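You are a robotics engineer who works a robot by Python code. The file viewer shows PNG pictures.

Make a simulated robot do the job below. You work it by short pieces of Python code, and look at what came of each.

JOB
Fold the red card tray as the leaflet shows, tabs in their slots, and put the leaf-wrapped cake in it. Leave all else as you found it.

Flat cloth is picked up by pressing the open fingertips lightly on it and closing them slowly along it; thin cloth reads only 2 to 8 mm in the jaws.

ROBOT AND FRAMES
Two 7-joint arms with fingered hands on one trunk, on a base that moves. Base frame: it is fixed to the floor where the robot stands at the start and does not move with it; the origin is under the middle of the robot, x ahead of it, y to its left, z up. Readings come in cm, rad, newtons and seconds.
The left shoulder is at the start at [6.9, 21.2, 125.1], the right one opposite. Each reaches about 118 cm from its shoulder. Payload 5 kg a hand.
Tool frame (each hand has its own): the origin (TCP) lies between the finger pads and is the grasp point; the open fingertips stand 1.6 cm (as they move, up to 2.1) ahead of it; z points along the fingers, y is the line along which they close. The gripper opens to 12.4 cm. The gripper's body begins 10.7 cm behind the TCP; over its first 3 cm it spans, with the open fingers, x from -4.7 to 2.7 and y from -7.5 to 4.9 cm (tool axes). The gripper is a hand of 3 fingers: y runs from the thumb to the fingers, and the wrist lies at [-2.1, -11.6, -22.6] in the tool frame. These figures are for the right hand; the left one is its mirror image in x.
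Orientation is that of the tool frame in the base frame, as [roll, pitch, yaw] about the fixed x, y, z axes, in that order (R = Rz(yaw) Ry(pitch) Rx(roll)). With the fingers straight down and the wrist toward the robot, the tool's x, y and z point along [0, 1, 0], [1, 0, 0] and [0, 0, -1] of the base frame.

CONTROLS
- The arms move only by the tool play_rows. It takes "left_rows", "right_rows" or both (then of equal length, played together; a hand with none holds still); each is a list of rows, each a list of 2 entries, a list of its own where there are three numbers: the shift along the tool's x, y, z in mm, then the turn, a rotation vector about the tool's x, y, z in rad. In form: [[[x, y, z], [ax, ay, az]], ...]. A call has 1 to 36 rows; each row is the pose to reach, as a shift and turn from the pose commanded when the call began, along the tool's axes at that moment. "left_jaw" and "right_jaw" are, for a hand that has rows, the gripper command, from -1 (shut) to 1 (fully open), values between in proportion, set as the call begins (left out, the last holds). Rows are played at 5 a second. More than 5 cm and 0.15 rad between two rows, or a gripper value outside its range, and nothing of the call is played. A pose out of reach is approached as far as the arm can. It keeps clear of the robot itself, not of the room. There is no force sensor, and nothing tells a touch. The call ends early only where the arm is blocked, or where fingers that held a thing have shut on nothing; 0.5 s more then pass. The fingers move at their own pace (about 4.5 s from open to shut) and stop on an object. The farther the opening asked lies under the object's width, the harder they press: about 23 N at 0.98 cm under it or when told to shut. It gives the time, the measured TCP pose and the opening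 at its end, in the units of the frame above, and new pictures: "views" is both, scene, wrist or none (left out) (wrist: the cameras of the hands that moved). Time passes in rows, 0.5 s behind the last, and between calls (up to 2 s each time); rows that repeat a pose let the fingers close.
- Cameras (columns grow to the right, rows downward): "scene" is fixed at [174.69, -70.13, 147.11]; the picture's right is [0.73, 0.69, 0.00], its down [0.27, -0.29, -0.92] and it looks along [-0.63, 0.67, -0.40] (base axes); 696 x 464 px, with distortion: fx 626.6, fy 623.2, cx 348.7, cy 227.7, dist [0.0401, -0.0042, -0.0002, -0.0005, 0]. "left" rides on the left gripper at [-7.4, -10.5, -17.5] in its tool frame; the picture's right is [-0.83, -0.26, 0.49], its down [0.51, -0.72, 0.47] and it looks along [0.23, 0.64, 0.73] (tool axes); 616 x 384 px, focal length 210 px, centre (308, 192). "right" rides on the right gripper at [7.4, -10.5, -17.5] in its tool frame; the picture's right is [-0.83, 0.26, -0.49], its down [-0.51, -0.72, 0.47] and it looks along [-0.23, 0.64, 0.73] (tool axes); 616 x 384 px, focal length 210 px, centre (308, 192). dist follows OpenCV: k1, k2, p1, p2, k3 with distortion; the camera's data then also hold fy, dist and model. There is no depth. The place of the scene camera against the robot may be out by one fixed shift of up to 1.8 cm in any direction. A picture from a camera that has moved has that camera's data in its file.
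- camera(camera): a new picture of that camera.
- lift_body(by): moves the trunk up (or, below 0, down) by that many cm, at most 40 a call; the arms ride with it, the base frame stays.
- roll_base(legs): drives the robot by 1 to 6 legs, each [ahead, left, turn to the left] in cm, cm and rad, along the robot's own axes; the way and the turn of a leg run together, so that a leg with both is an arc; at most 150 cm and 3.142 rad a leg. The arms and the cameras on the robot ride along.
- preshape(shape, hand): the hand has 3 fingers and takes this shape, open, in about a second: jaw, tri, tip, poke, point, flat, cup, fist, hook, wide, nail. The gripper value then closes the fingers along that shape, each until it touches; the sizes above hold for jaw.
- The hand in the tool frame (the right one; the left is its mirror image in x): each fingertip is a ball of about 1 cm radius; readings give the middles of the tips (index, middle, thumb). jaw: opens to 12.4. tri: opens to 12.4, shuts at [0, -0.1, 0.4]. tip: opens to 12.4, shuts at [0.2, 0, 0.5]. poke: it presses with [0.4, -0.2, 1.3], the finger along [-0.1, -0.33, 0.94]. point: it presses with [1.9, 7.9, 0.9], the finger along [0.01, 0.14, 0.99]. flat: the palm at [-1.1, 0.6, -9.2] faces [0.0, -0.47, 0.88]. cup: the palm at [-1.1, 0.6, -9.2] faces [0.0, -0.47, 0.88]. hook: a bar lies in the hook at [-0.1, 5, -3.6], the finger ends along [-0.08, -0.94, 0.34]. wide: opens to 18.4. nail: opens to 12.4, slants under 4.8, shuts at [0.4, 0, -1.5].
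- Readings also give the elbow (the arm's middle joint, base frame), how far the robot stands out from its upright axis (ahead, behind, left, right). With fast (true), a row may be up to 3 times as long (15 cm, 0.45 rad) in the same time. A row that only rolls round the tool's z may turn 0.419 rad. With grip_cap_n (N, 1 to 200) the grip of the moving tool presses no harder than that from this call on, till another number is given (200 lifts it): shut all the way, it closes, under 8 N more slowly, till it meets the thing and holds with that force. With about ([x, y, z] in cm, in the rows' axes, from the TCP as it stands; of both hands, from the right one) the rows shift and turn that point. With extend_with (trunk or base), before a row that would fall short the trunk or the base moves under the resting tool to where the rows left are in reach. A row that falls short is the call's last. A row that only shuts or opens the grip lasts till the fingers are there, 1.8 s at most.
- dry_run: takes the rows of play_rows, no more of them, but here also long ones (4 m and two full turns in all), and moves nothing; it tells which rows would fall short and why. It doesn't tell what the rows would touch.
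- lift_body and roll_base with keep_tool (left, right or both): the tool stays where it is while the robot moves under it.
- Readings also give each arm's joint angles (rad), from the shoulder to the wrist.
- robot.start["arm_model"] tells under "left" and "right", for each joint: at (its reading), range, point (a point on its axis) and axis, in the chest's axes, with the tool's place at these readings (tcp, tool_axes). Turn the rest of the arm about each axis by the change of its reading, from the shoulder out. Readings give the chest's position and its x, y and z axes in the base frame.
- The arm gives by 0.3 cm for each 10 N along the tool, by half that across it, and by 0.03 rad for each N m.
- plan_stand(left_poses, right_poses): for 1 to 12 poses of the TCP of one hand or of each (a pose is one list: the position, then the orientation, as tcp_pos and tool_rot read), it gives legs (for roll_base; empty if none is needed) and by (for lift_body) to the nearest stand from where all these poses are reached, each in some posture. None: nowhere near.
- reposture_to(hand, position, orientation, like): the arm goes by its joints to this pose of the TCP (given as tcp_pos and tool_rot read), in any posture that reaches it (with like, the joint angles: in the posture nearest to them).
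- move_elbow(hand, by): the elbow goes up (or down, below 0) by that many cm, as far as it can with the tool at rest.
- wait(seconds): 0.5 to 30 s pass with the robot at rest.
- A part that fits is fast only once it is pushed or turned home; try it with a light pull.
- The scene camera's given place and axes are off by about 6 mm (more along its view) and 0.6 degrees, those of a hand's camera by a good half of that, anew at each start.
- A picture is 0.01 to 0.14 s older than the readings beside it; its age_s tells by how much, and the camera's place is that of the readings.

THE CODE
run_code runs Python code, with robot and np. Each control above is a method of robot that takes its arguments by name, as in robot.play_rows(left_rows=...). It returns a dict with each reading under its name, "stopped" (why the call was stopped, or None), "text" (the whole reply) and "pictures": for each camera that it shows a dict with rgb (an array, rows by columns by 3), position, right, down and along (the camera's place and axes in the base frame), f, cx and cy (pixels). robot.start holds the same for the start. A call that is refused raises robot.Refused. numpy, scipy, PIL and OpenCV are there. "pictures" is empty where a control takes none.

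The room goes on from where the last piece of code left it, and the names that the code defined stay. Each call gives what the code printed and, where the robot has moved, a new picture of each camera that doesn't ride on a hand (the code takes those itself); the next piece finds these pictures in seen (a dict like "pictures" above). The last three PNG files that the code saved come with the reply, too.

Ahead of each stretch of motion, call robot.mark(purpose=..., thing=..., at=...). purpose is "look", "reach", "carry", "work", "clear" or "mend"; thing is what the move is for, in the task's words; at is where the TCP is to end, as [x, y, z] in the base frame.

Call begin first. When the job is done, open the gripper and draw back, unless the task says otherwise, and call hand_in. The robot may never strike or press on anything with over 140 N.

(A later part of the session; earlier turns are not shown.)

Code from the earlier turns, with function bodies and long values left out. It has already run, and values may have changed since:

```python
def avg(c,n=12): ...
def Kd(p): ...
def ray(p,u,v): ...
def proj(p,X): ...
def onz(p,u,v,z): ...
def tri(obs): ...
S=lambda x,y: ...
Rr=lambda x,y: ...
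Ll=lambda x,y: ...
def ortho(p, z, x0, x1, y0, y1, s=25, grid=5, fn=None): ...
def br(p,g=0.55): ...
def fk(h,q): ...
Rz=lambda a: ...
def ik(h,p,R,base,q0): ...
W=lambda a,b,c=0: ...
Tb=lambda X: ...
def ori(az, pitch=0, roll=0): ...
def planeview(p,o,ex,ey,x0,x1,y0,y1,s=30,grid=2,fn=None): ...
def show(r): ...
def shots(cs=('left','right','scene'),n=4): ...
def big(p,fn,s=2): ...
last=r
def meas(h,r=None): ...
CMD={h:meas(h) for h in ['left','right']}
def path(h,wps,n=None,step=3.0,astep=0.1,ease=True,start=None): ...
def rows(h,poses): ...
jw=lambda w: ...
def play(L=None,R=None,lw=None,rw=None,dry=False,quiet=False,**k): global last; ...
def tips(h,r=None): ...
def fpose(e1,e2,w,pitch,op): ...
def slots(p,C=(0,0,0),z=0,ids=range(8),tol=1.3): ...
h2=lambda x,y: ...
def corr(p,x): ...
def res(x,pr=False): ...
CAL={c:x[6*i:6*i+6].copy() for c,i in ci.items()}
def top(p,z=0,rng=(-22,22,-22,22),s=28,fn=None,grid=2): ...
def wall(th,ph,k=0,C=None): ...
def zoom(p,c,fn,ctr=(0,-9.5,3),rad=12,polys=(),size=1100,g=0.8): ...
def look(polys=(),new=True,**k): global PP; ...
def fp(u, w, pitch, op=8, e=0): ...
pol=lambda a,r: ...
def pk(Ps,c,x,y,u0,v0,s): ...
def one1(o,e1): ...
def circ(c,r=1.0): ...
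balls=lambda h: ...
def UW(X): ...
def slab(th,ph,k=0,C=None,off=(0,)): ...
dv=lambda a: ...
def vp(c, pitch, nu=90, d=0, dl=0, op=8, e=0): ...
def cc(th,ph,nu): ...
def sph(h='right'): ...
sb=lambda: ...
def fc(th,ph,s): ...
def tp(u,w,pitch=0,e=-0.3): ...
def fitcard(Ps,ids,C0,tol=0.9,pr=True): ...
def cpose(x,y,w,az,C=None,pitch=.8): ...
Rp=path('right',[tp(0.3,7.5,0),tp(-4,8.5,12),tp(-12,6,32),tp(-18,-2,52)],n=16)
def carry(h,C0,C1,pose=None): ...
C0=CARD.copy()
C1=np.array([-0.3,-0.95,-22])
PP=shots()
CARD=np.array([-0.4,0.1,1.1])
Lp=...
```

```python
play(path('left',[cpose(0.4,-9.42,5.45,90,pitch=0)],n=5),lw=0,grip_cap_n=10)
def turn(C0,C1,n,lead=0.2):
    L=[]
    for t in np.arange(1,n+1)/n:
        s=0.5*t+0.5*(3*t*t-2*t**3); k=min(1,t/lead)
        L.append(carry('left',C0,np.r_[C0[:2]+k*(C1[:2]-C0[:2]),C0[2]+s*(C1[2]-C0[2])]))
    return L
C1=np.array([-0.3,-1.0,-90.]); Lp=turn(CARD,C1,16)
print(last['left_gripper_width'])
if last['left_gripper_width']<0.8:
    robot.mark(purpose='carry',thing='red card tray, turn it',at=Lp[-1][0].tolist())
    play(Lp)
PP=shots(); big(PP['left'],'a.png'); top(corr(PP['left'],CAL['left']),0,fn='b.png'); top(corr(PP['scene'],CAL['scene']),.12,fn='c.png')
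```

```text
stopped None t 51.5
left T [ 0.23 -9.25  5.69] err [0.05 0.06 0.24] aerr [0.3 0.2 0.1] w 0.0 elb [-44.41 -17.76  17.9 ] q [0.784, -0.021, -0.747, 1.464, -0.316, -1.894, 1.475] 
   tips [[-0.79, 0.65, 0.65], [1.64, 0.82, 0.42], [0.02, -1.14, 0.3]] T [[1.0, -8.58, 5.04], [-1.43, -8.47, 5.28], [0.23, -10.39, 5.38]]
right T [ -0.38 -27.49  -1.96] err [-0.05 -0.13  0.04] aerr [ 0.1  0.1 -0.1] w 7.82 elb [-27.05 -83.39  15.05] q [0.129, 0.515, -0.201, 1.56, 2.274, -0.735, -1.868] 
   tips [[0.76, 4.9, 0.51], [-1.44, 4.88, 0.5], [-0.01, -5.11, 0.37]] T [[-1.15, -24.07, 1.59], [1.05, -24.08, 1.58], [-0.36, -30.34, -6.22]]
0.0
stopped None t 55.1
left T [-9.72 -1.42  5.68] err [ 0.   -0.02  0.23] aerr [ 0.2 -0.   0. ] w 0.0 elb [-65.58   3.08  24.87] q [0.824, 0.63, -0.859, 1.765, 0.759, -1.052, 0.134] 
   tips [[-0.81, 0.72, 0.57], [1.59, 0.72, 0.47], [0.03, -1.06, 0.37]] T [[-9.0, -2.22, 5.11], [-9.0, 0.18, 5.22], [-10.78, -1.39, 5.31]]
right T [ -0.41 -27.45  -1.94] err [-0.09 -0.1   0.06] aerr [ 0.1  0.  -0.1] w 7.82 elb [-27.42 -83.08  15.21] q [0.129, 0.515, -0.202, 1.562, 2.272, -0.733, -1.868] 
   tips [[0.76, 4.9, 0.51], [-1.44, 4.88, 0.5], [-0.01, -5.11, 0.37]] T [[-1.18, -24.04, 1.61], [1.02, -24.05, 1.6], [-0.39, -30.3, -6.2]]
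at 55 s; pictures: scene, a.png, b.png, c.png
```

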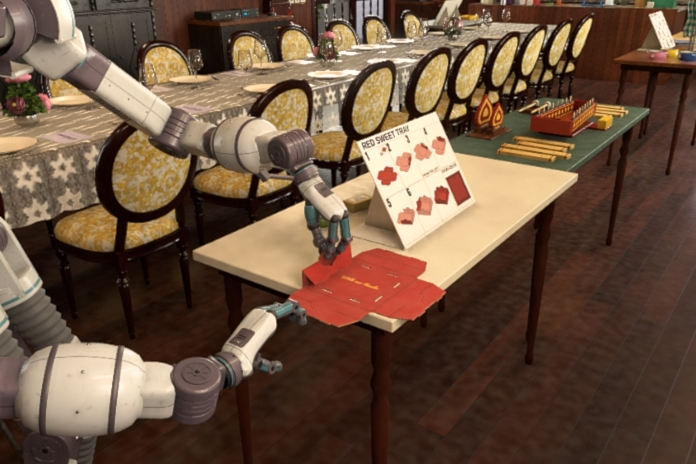

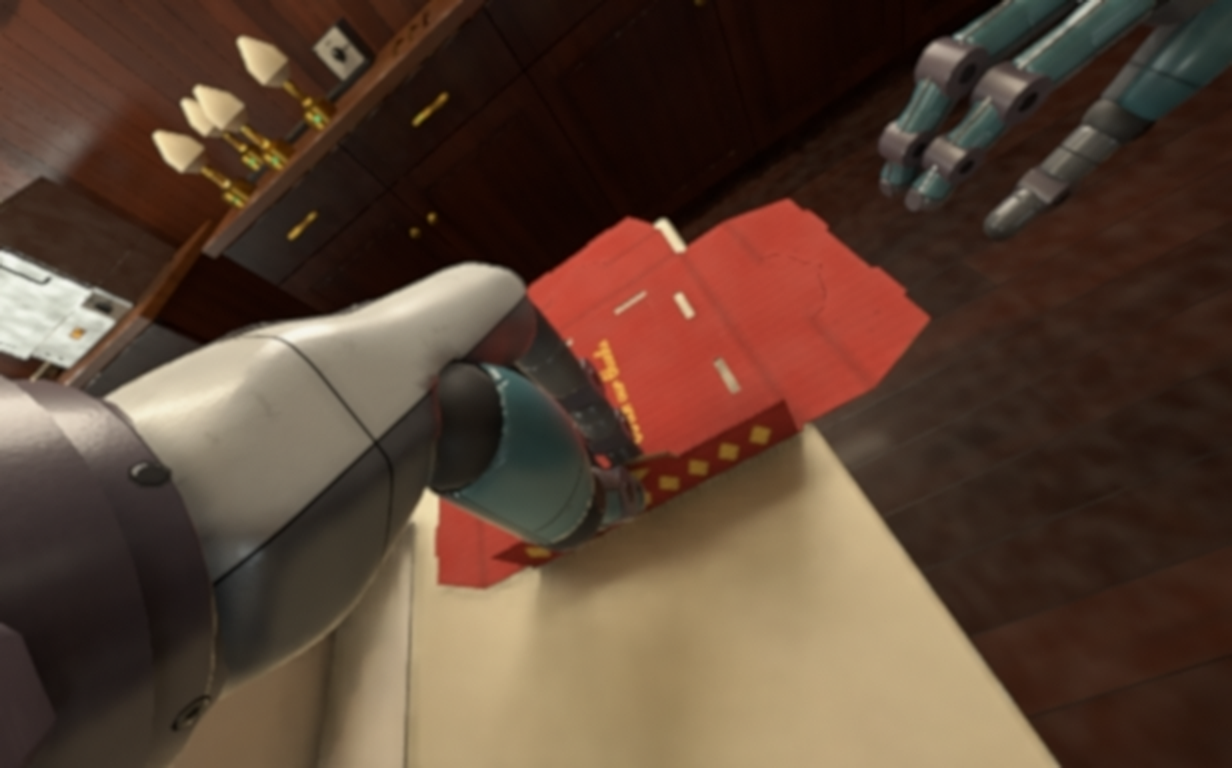

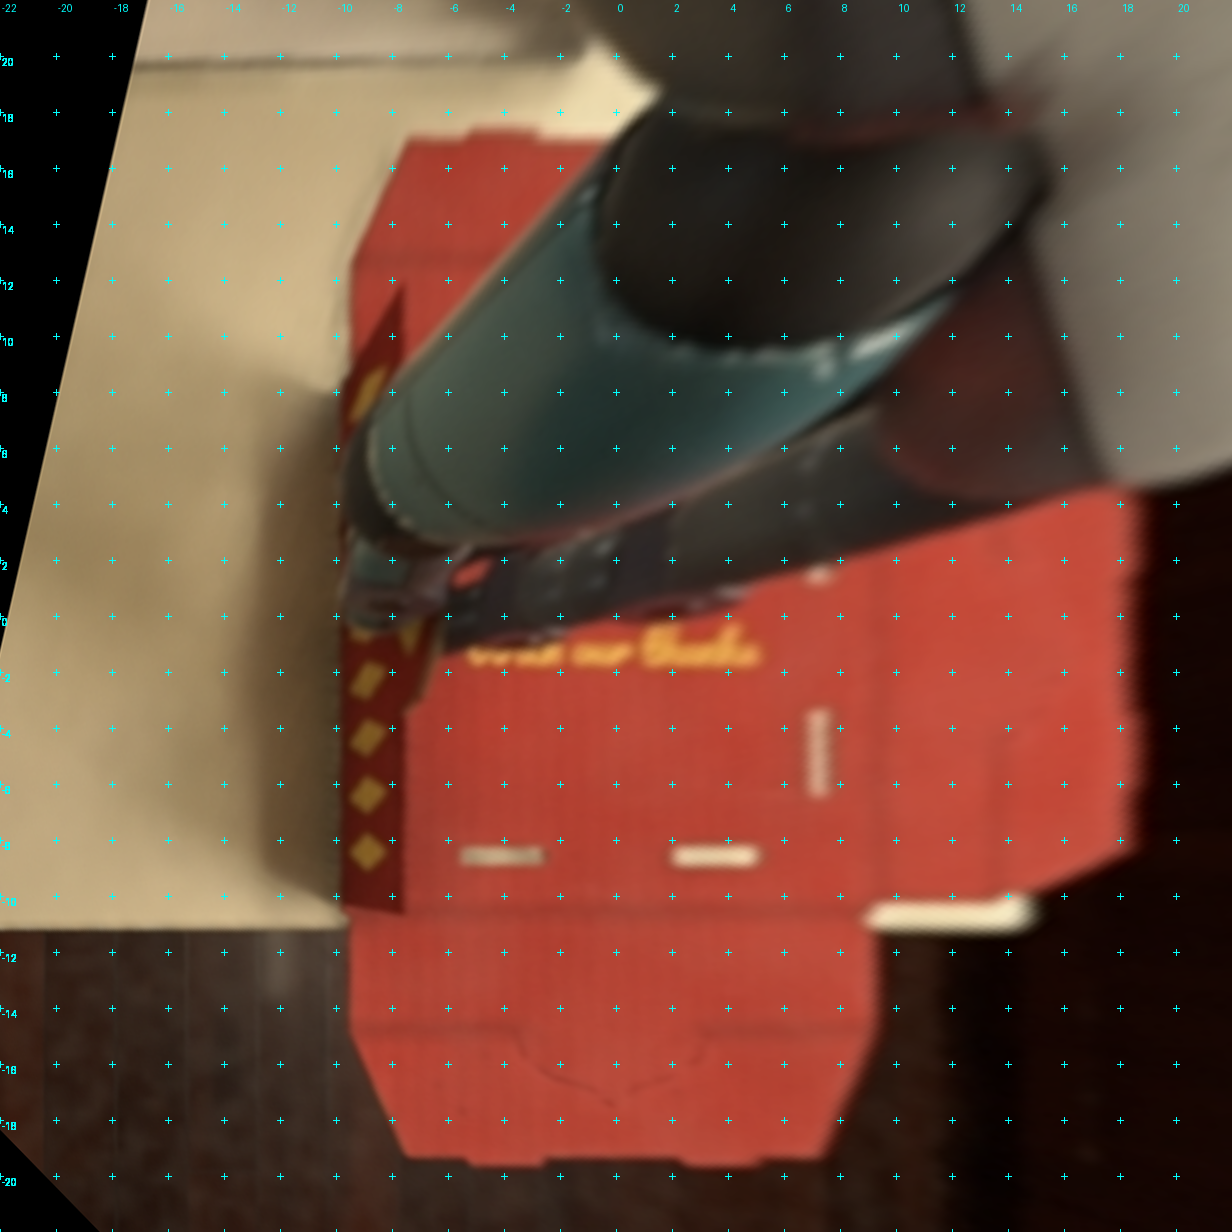

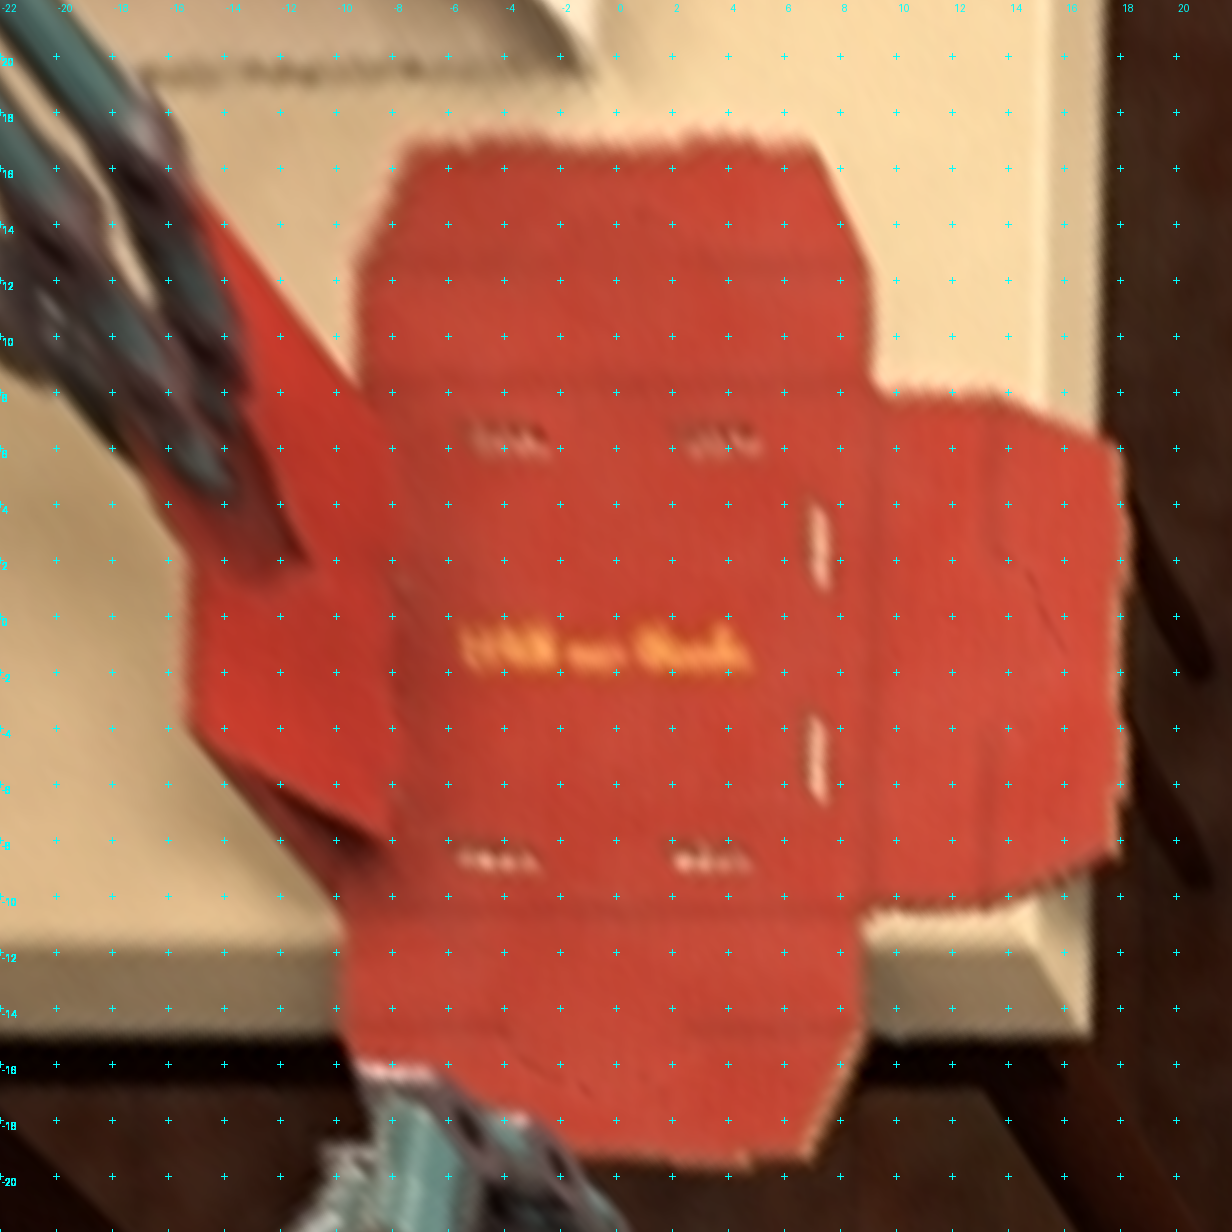

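```python
CARD=fitcard(PP,{'left':[0,1,2]},np.array([-0.3,-1.05,0]))
CARD=np.array([-0.3,-1.07,0.0])
Lp=[CMD['left']]*2+path('left',[cpose(-9.4,-0.3,8.6,0,pitch=0),cpose(-3.5,2.6,8.2,0),cpose(0.5,3.5,3.2,0),cpose(0.5,3.5,1.2,0)],n=14)
Rp=[CMD['right']]*8+path('right',[fp(-11,-2.0,57),fp(-8.4,-2.8,60)],n=8)
robot.mark(purpose='reach',thing='red card tray, second wall',at=Rp[-1][0].tolist())
play(Lp,Rp,lw=7.5,grip_cap_n=200)
PP=shots(); print(fitcard(PP,{'left':[0,1,2]},CARD))
look(wall(0,0),new=False)
```

```text
card [-0.33 -1.09 -0.03] [('l', 0, (0.08, 0.01)), ('l', 1, (-0.03, 0.01)), ('l', 2, (-0.04, -0.02))]
stopped None t 61.5
left T [0.15 2.41 1.84] err [-0.05 -0.02  0.64] aerr [ 0.2  0.3 -0.1] w 7.42 elb [-55.66   1.1   24.86] q [0.937, 0.442, -0.88, 1.4, 0.803, -0.96, -0.031] 
   tips [[-0.89, 4.72, 0.43], [1.48, 4.73, 0.52], [0.04, -4.83, 0.32]] T [[4.87, 1.51, 1.45], [4.89, 3.88, 1.37], [-4.68, 2.46, 1.48]]
right T [ -0.7  -22.02  -6.74] err [-0.05 -0.1   0.07] aerr [-0.1  0.  -0. ] w 7.81 elb [-29.2  -74.31  11.39] q [0.229, 0.326, -0.169, 1.292, 2.337, -0.918, -2.087] 
   tips [[0.76, 4.9, 0.51], [-1.44, 4.88, 0.5], [-0.01, -5.11, 0.37]] T [[-1.46, -19.12, -2.76], [0.74, -19.14, -2.77], [-0.7, -24.26, -11.35]]
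card [-0.49 -1.08 -0.08] [('l', 0, (0.06, 0.02)), ('l', 1, (0.04, 0.04)), ('l', 2, (-0.17, -0.06))]
[-0.49 -1.08 -0.08]
left crop 275 25 scale 3
right crop 248 100 scale 7
scene crop 285 231 scale 10
at 62 s; pictures: scene, a.png, b.png, c.png
```

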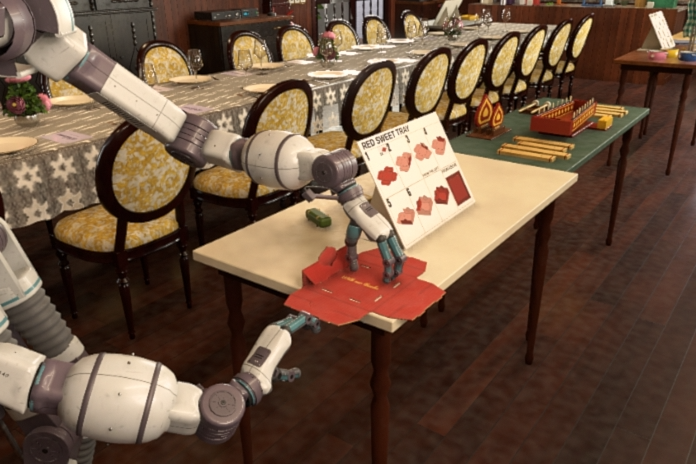

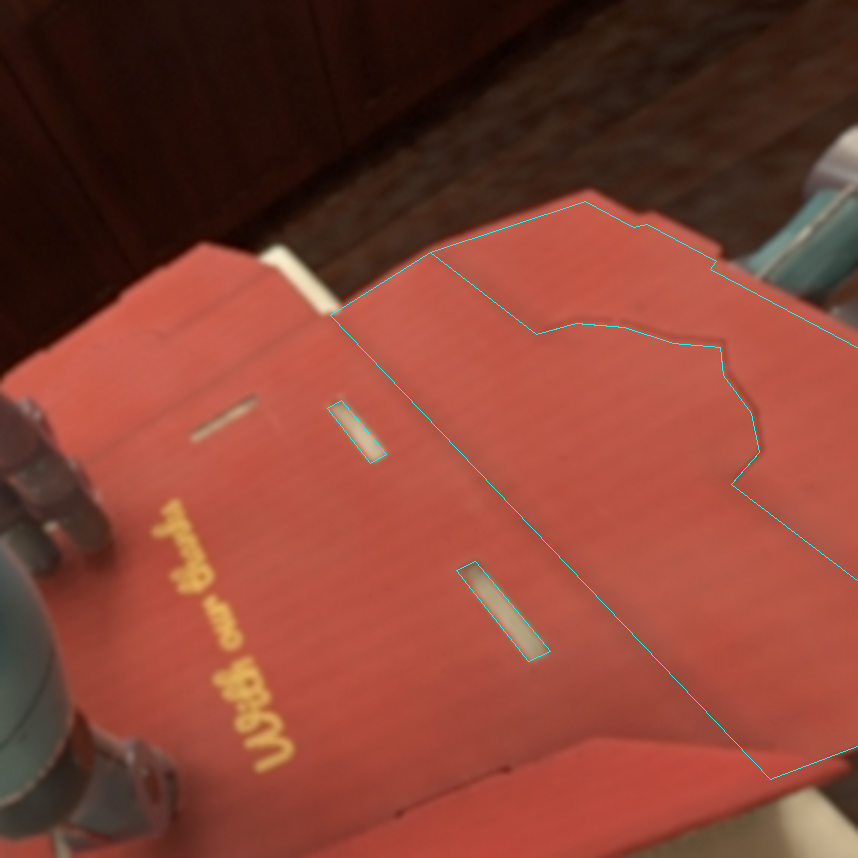

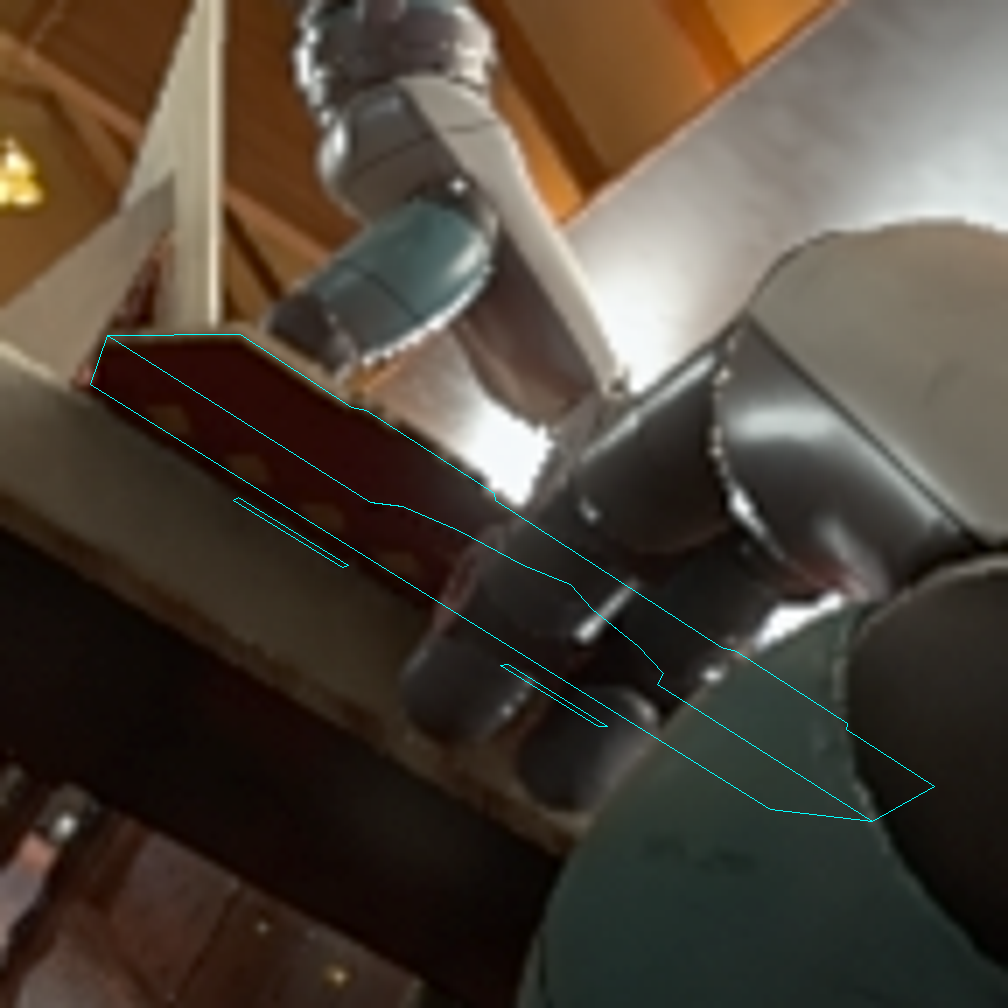

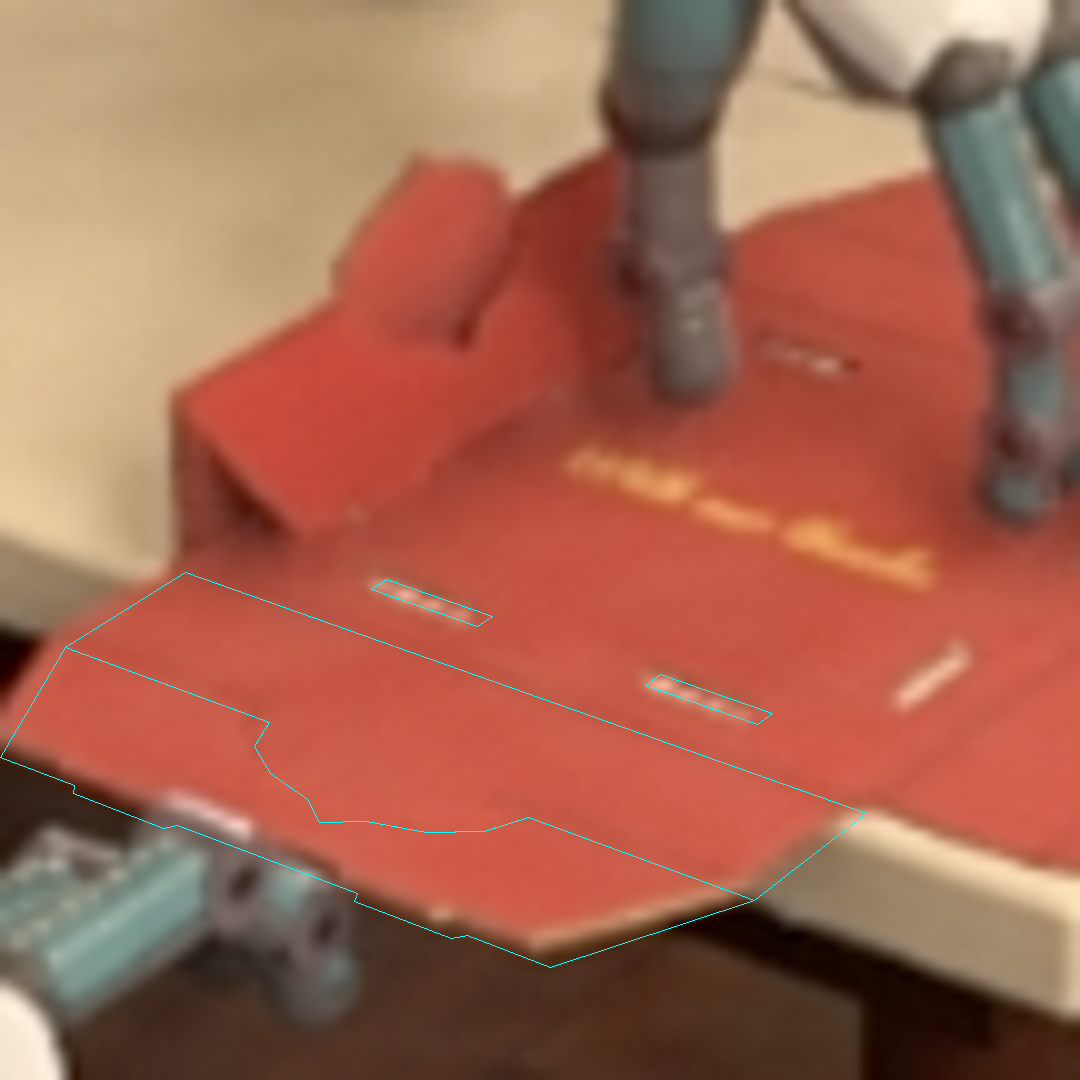

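```python
CARD=np.array([-0.4,-1.08,-0.05])
def lift_rows():
    wp=[]
    for a,rho,pt,d,dl in [(0,8.0,60,0,0),(20,8.0,54,.15,.12),(45,8.2,38,.55,.45),(65,8.6,21,.85,.72),(82,8.85,6,1.0,.8)]:
        nu=a+6; wp.append(vp(rho*dv(a)+d*dv(nu+90)+dl*dv(nu),pt,nu,d,dl))
    return path('right',wp,step=1.6,astep=0.115)
Rp=lift_rows(); print(len(Rp))
robot.mark(purpose='work',thing='red card tray, second wall',at=Rp[-1][0].tolist())
play(R=Rp); print([UW(c) for c in sph()])
look(slab(84,9)+sb(),ctr=(-2,-10,5),rad=10)
```

```text
15
stopped None t 65.2
left T [0.14 2.42 1.83] err [-0.06 -0.01  0.63] aerr [ 0.2  0.5 -0. ] w 7.41 elb [-55.63   0.94  24.7 ] q [0.939, 0.44, -0.881, 1.398, 0.803, -0.963, -0.03] 
   tips [[-0.89, 4.72, 0.43], [1.61, 4.66, 0.46], [0.09, -4.77, 0.38]] T [[4.86, 1.53, 1.42], [4.8, 4.03, 1.4], [-4.63, 2.51, 1.42]]
right T [ -2.3  -16.15  10.65] err [ 0.19 -0.21  0.22] aerr [ 0.2 -0.2 -0.4] w 7.87 elb [ -0.78 -74.08  32.87] q [0.988, 0.805, -1.058, 1.84, 1.042, -0.911, 0.557] 
   tips [[0.86, 4.97, 0.51], [-1.49, 4.81, 0.46], [0.02, -5.15, 0.27]] T [[-1.1, -11.24, 10.23], [0.83, -12.36, 9.47], [-4.58, -20.78, 10.65]]
[array([-0.75, -0.47,  9.87]), array([ 1.19, -1.58,  9.12])]
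left crop 295 25 scale 3
right crop 228 138 scale 7
scene crop 285 231 scale 12
at 65 s; pictures: scene, a.png, b.png, c.png
```

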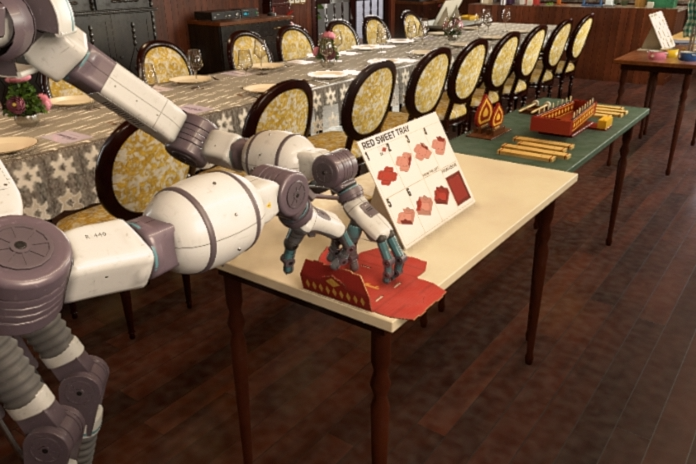

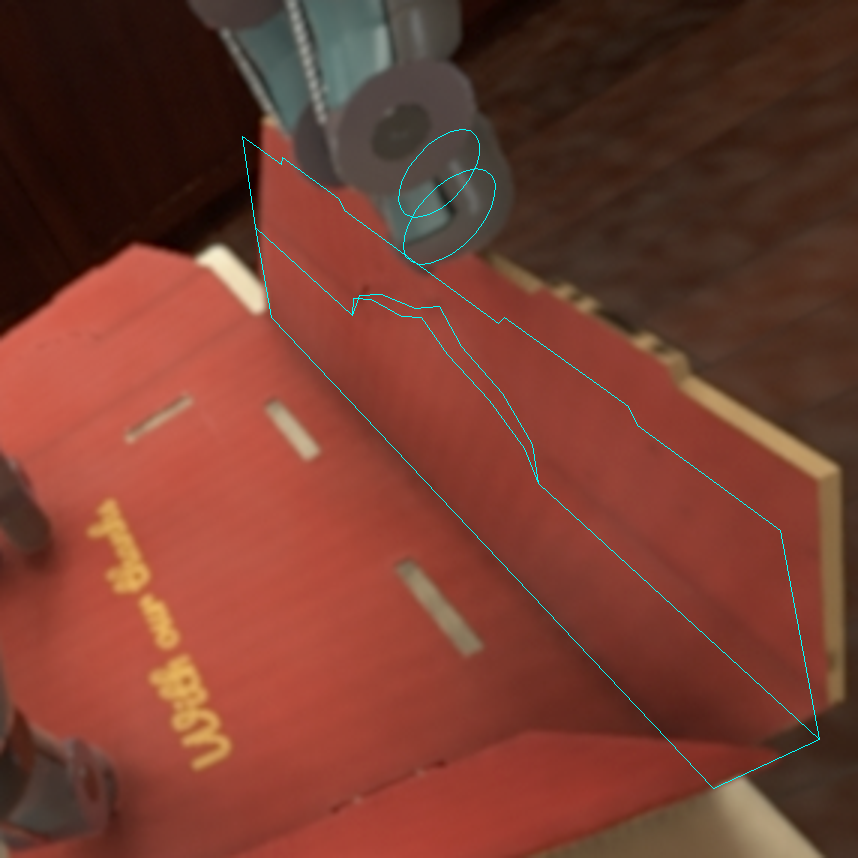

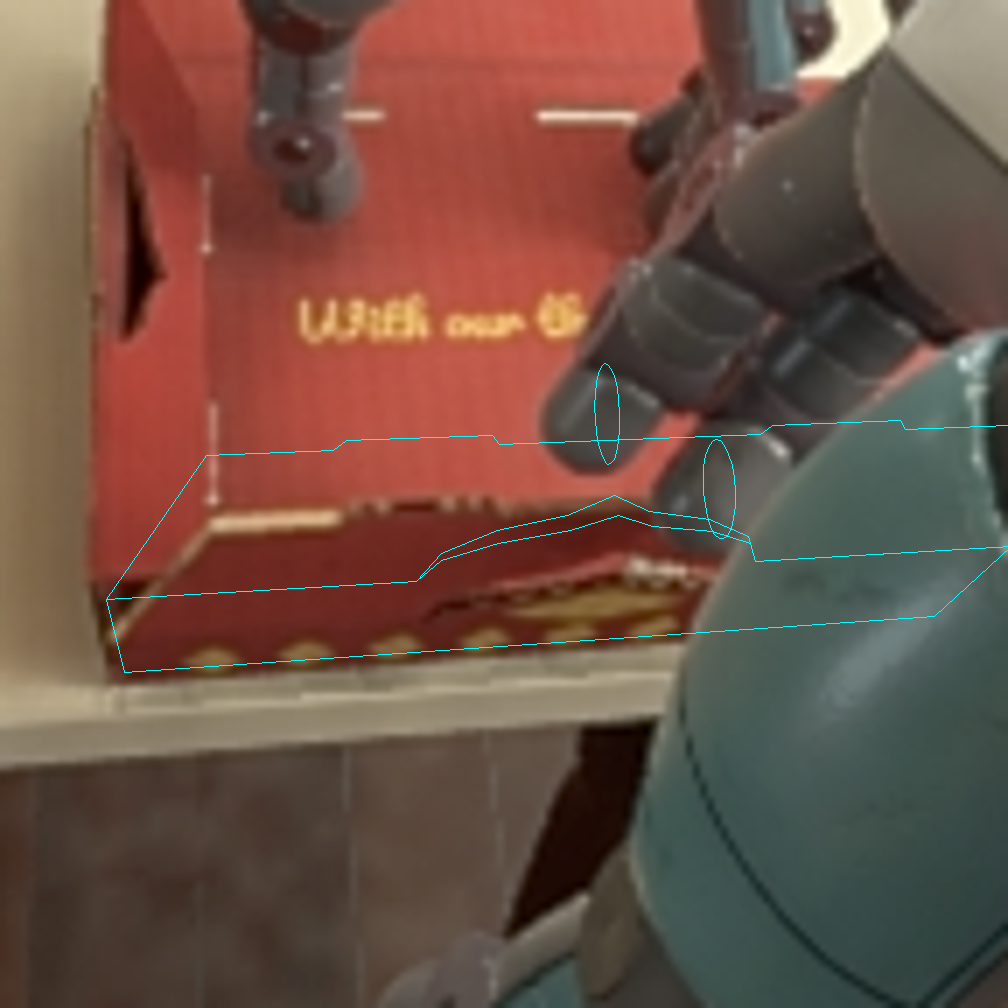

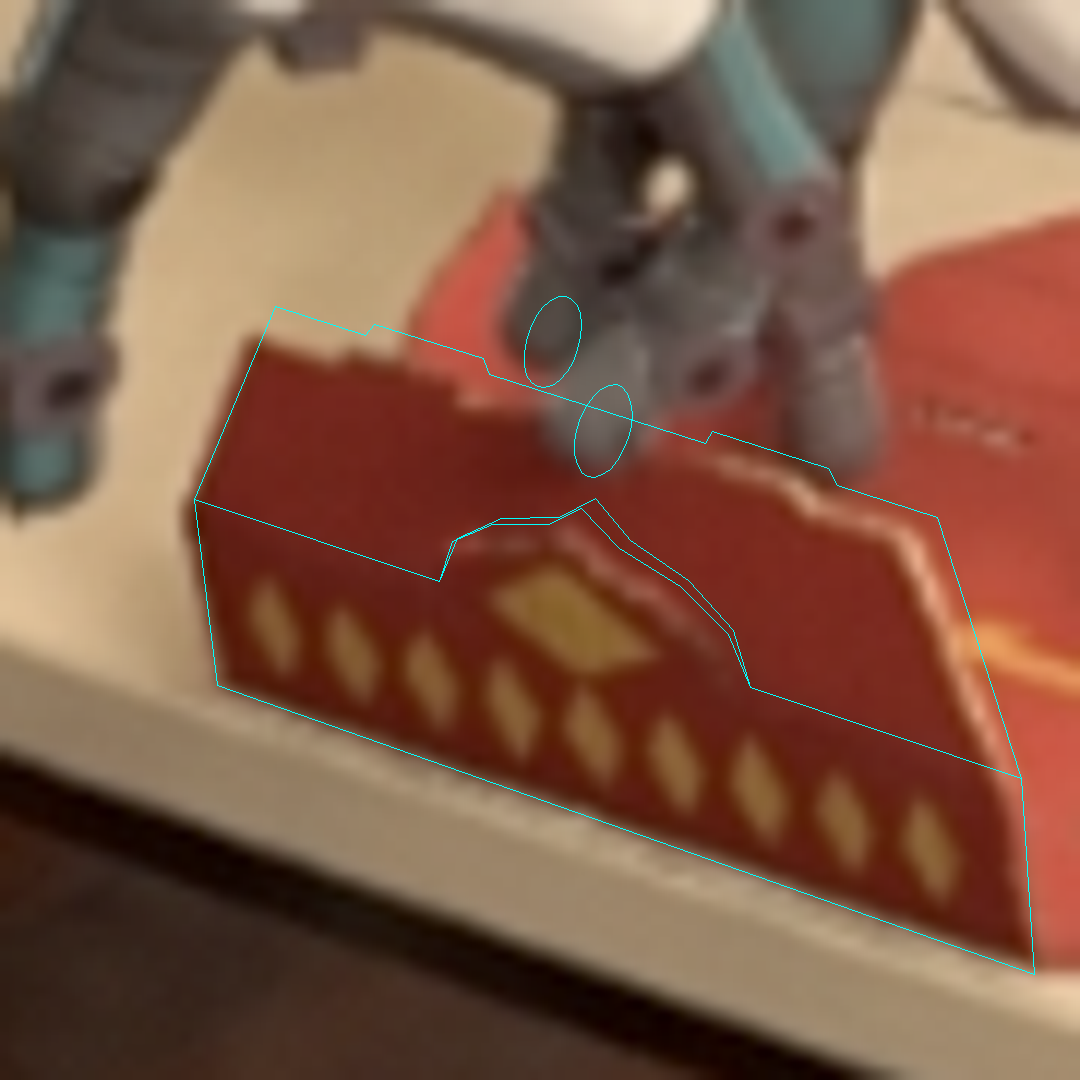

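```python
Rp=path('right',[vp(9.3*dv(89),6,88,1.0,.7),vp(8.3*dv(91),6,89,1.0,.5)],n=5)
play(R=Rp); print([UW(c) for c in sph()])
look(slab(60,60)+sb(),ctr=(-2,-10,5),rad=11)
```

```text
stopped None t 66.7
left T [0.11 2.46 1.82] err [-0.09  0.03  0.62] aerr [ 0.2  0.3 -0. ] w 7.4 elb [-55.63   0.94  24.7 ] q [0.939, 0.44, -0.88, 1.396, 0.803, -0.96, -0.033] 
   tips [[-0.89, 4.72, 0.43], [1.45, 4.72, 0.53], [-0.02, -4.84, 0.27]] T [[4.84, 1.57, 1.43], [4.84, 3.91, 1.34], [-4.72, 2.44, 1.51]]
right T [ -2.68 -15.54   9.59] err [ 0.02 -0.01  0.65] aerr [ 1.  -0.5 -0.2] w 8.07 elb [ -1.58 -73.89  31.26] q [0.956, 0.789, -1.072, 1.897, 0.794, -0.916, 0.644] 
   tips [[0.87, 5.07, 0.45], [-1.65, 5.02, 0.4], [-0.04, -5.03, 0.39]] T [[-1.35, -10.55, 9.5], [0.87, -11.64, 9.01], [-4.87, -20.05, 9.04]]
[array([-0.94,  0.23,  9.14]), array([ 1.28, -0.86,  8.65])]
left crop 282 7 scale 3
right crop 214 128 scale 6
scene crop 280 226 scale 11
at 67 s; pictures: scene, a.png, b.png, c.png
```

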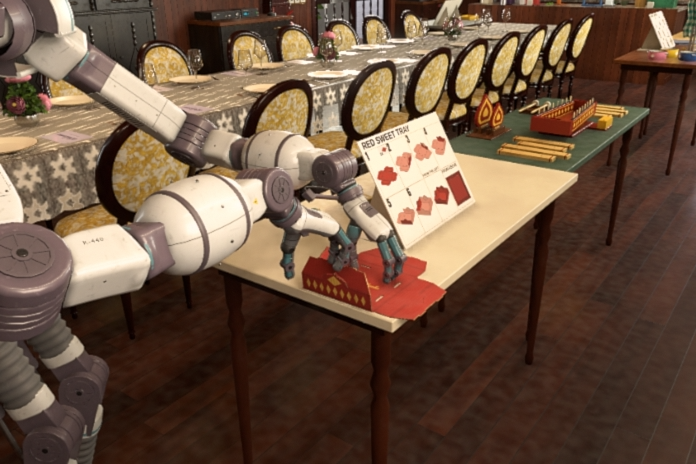

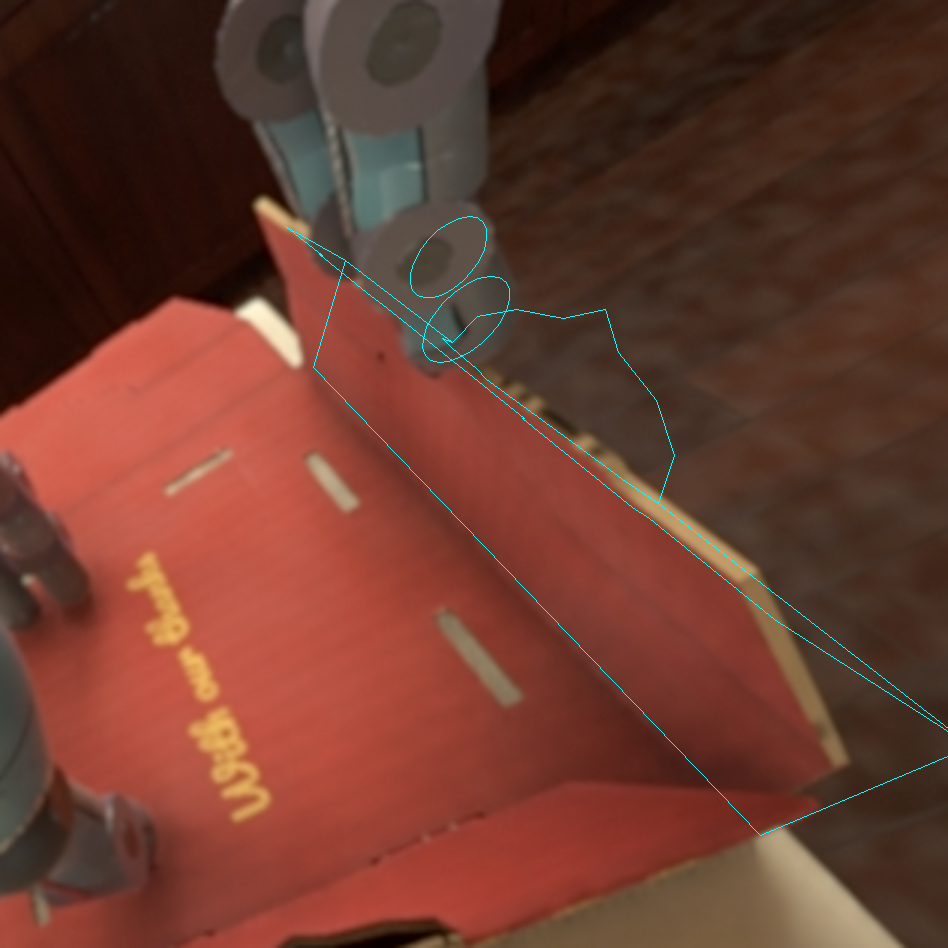

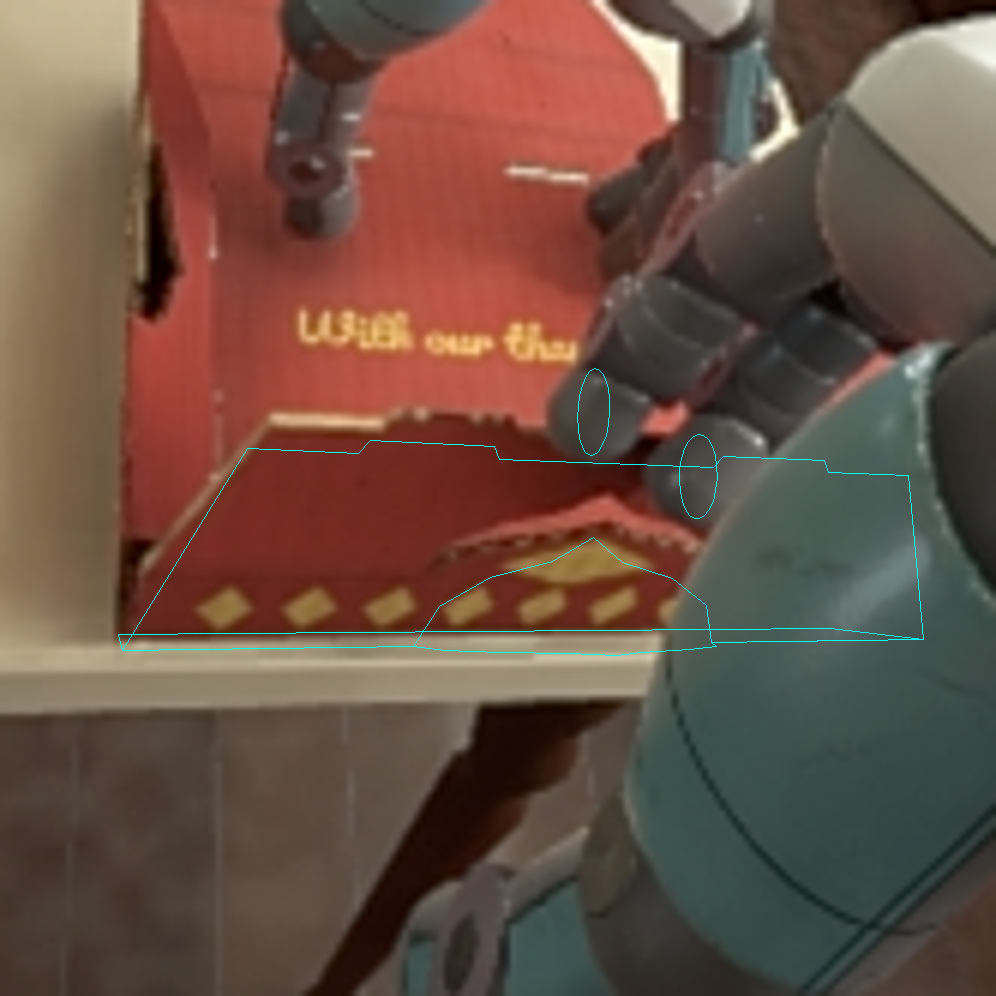

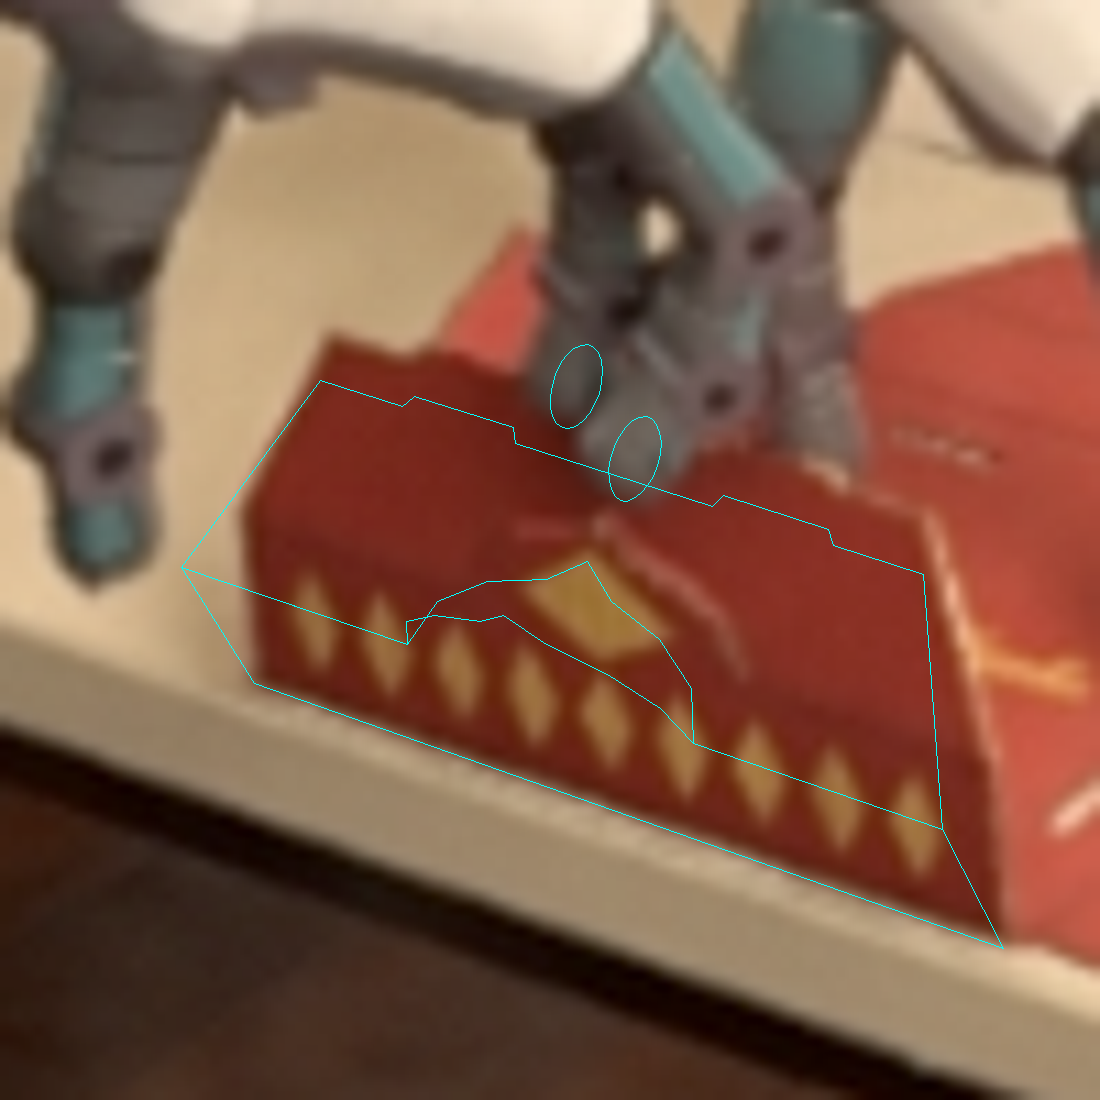

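```python
Rp=path('right',[vp(7.7*dv(91.5),6,89,1.05,.4)],n=3)
play(R=Rp); print([UW(c) for c in sph()])
look(slab(55,70)+sb(),ctr=(-2,-10,5),rad=11)
```

```text
stopped None t 67.8
left T [0.25 2.36 1.78] err [ 0.05 -0.07  0.58] aerr [0.3 0.3 0. ] w 7.51 elb [-55.63   0.94  24.7 ] q [0.939, 0.442, -0.88, 1.4, 0.801, -0.96, -0.03] 
   tips [[-0.89, 4.72, 0.43], [1.45, 4.72, 0.53], [-0.02, -4.94, 0.44]] T [[4.98, 1.47, 1.39], [4.97, 3.81, 1.3], [-4.68, 2.34, 1.3]]
right T [ -2.75 -15.5    8.56] err [ 0.09 -0.06  0.26] aerr [ 0.4 -0.2 -0.2] w 8.08 elb [ -2.09 -73.41  30.89] q [0.941, 0.775, -1.077, 1.909, 0.705, -0.942, 0.693] 
   tips [[0.79, 4.92, 0.47], [-1.62, 5.05, 0.36], [-0.02, -5.04, 0.29]] T [[-1.3, -10.71, 8.42], [0.9, -11.66, 8.12], [-5.04, -19.97, 8.08]]
[array([-0.87,  0.06,  8.06]), array([ 1.33, -0.88,  7.76])]
left crop 284 9 scale 3
right crop 213 123 scale 6
scene crop 280 226 scale 11
at 68 s; pictures: scene, a.png, b.png, c.png
```

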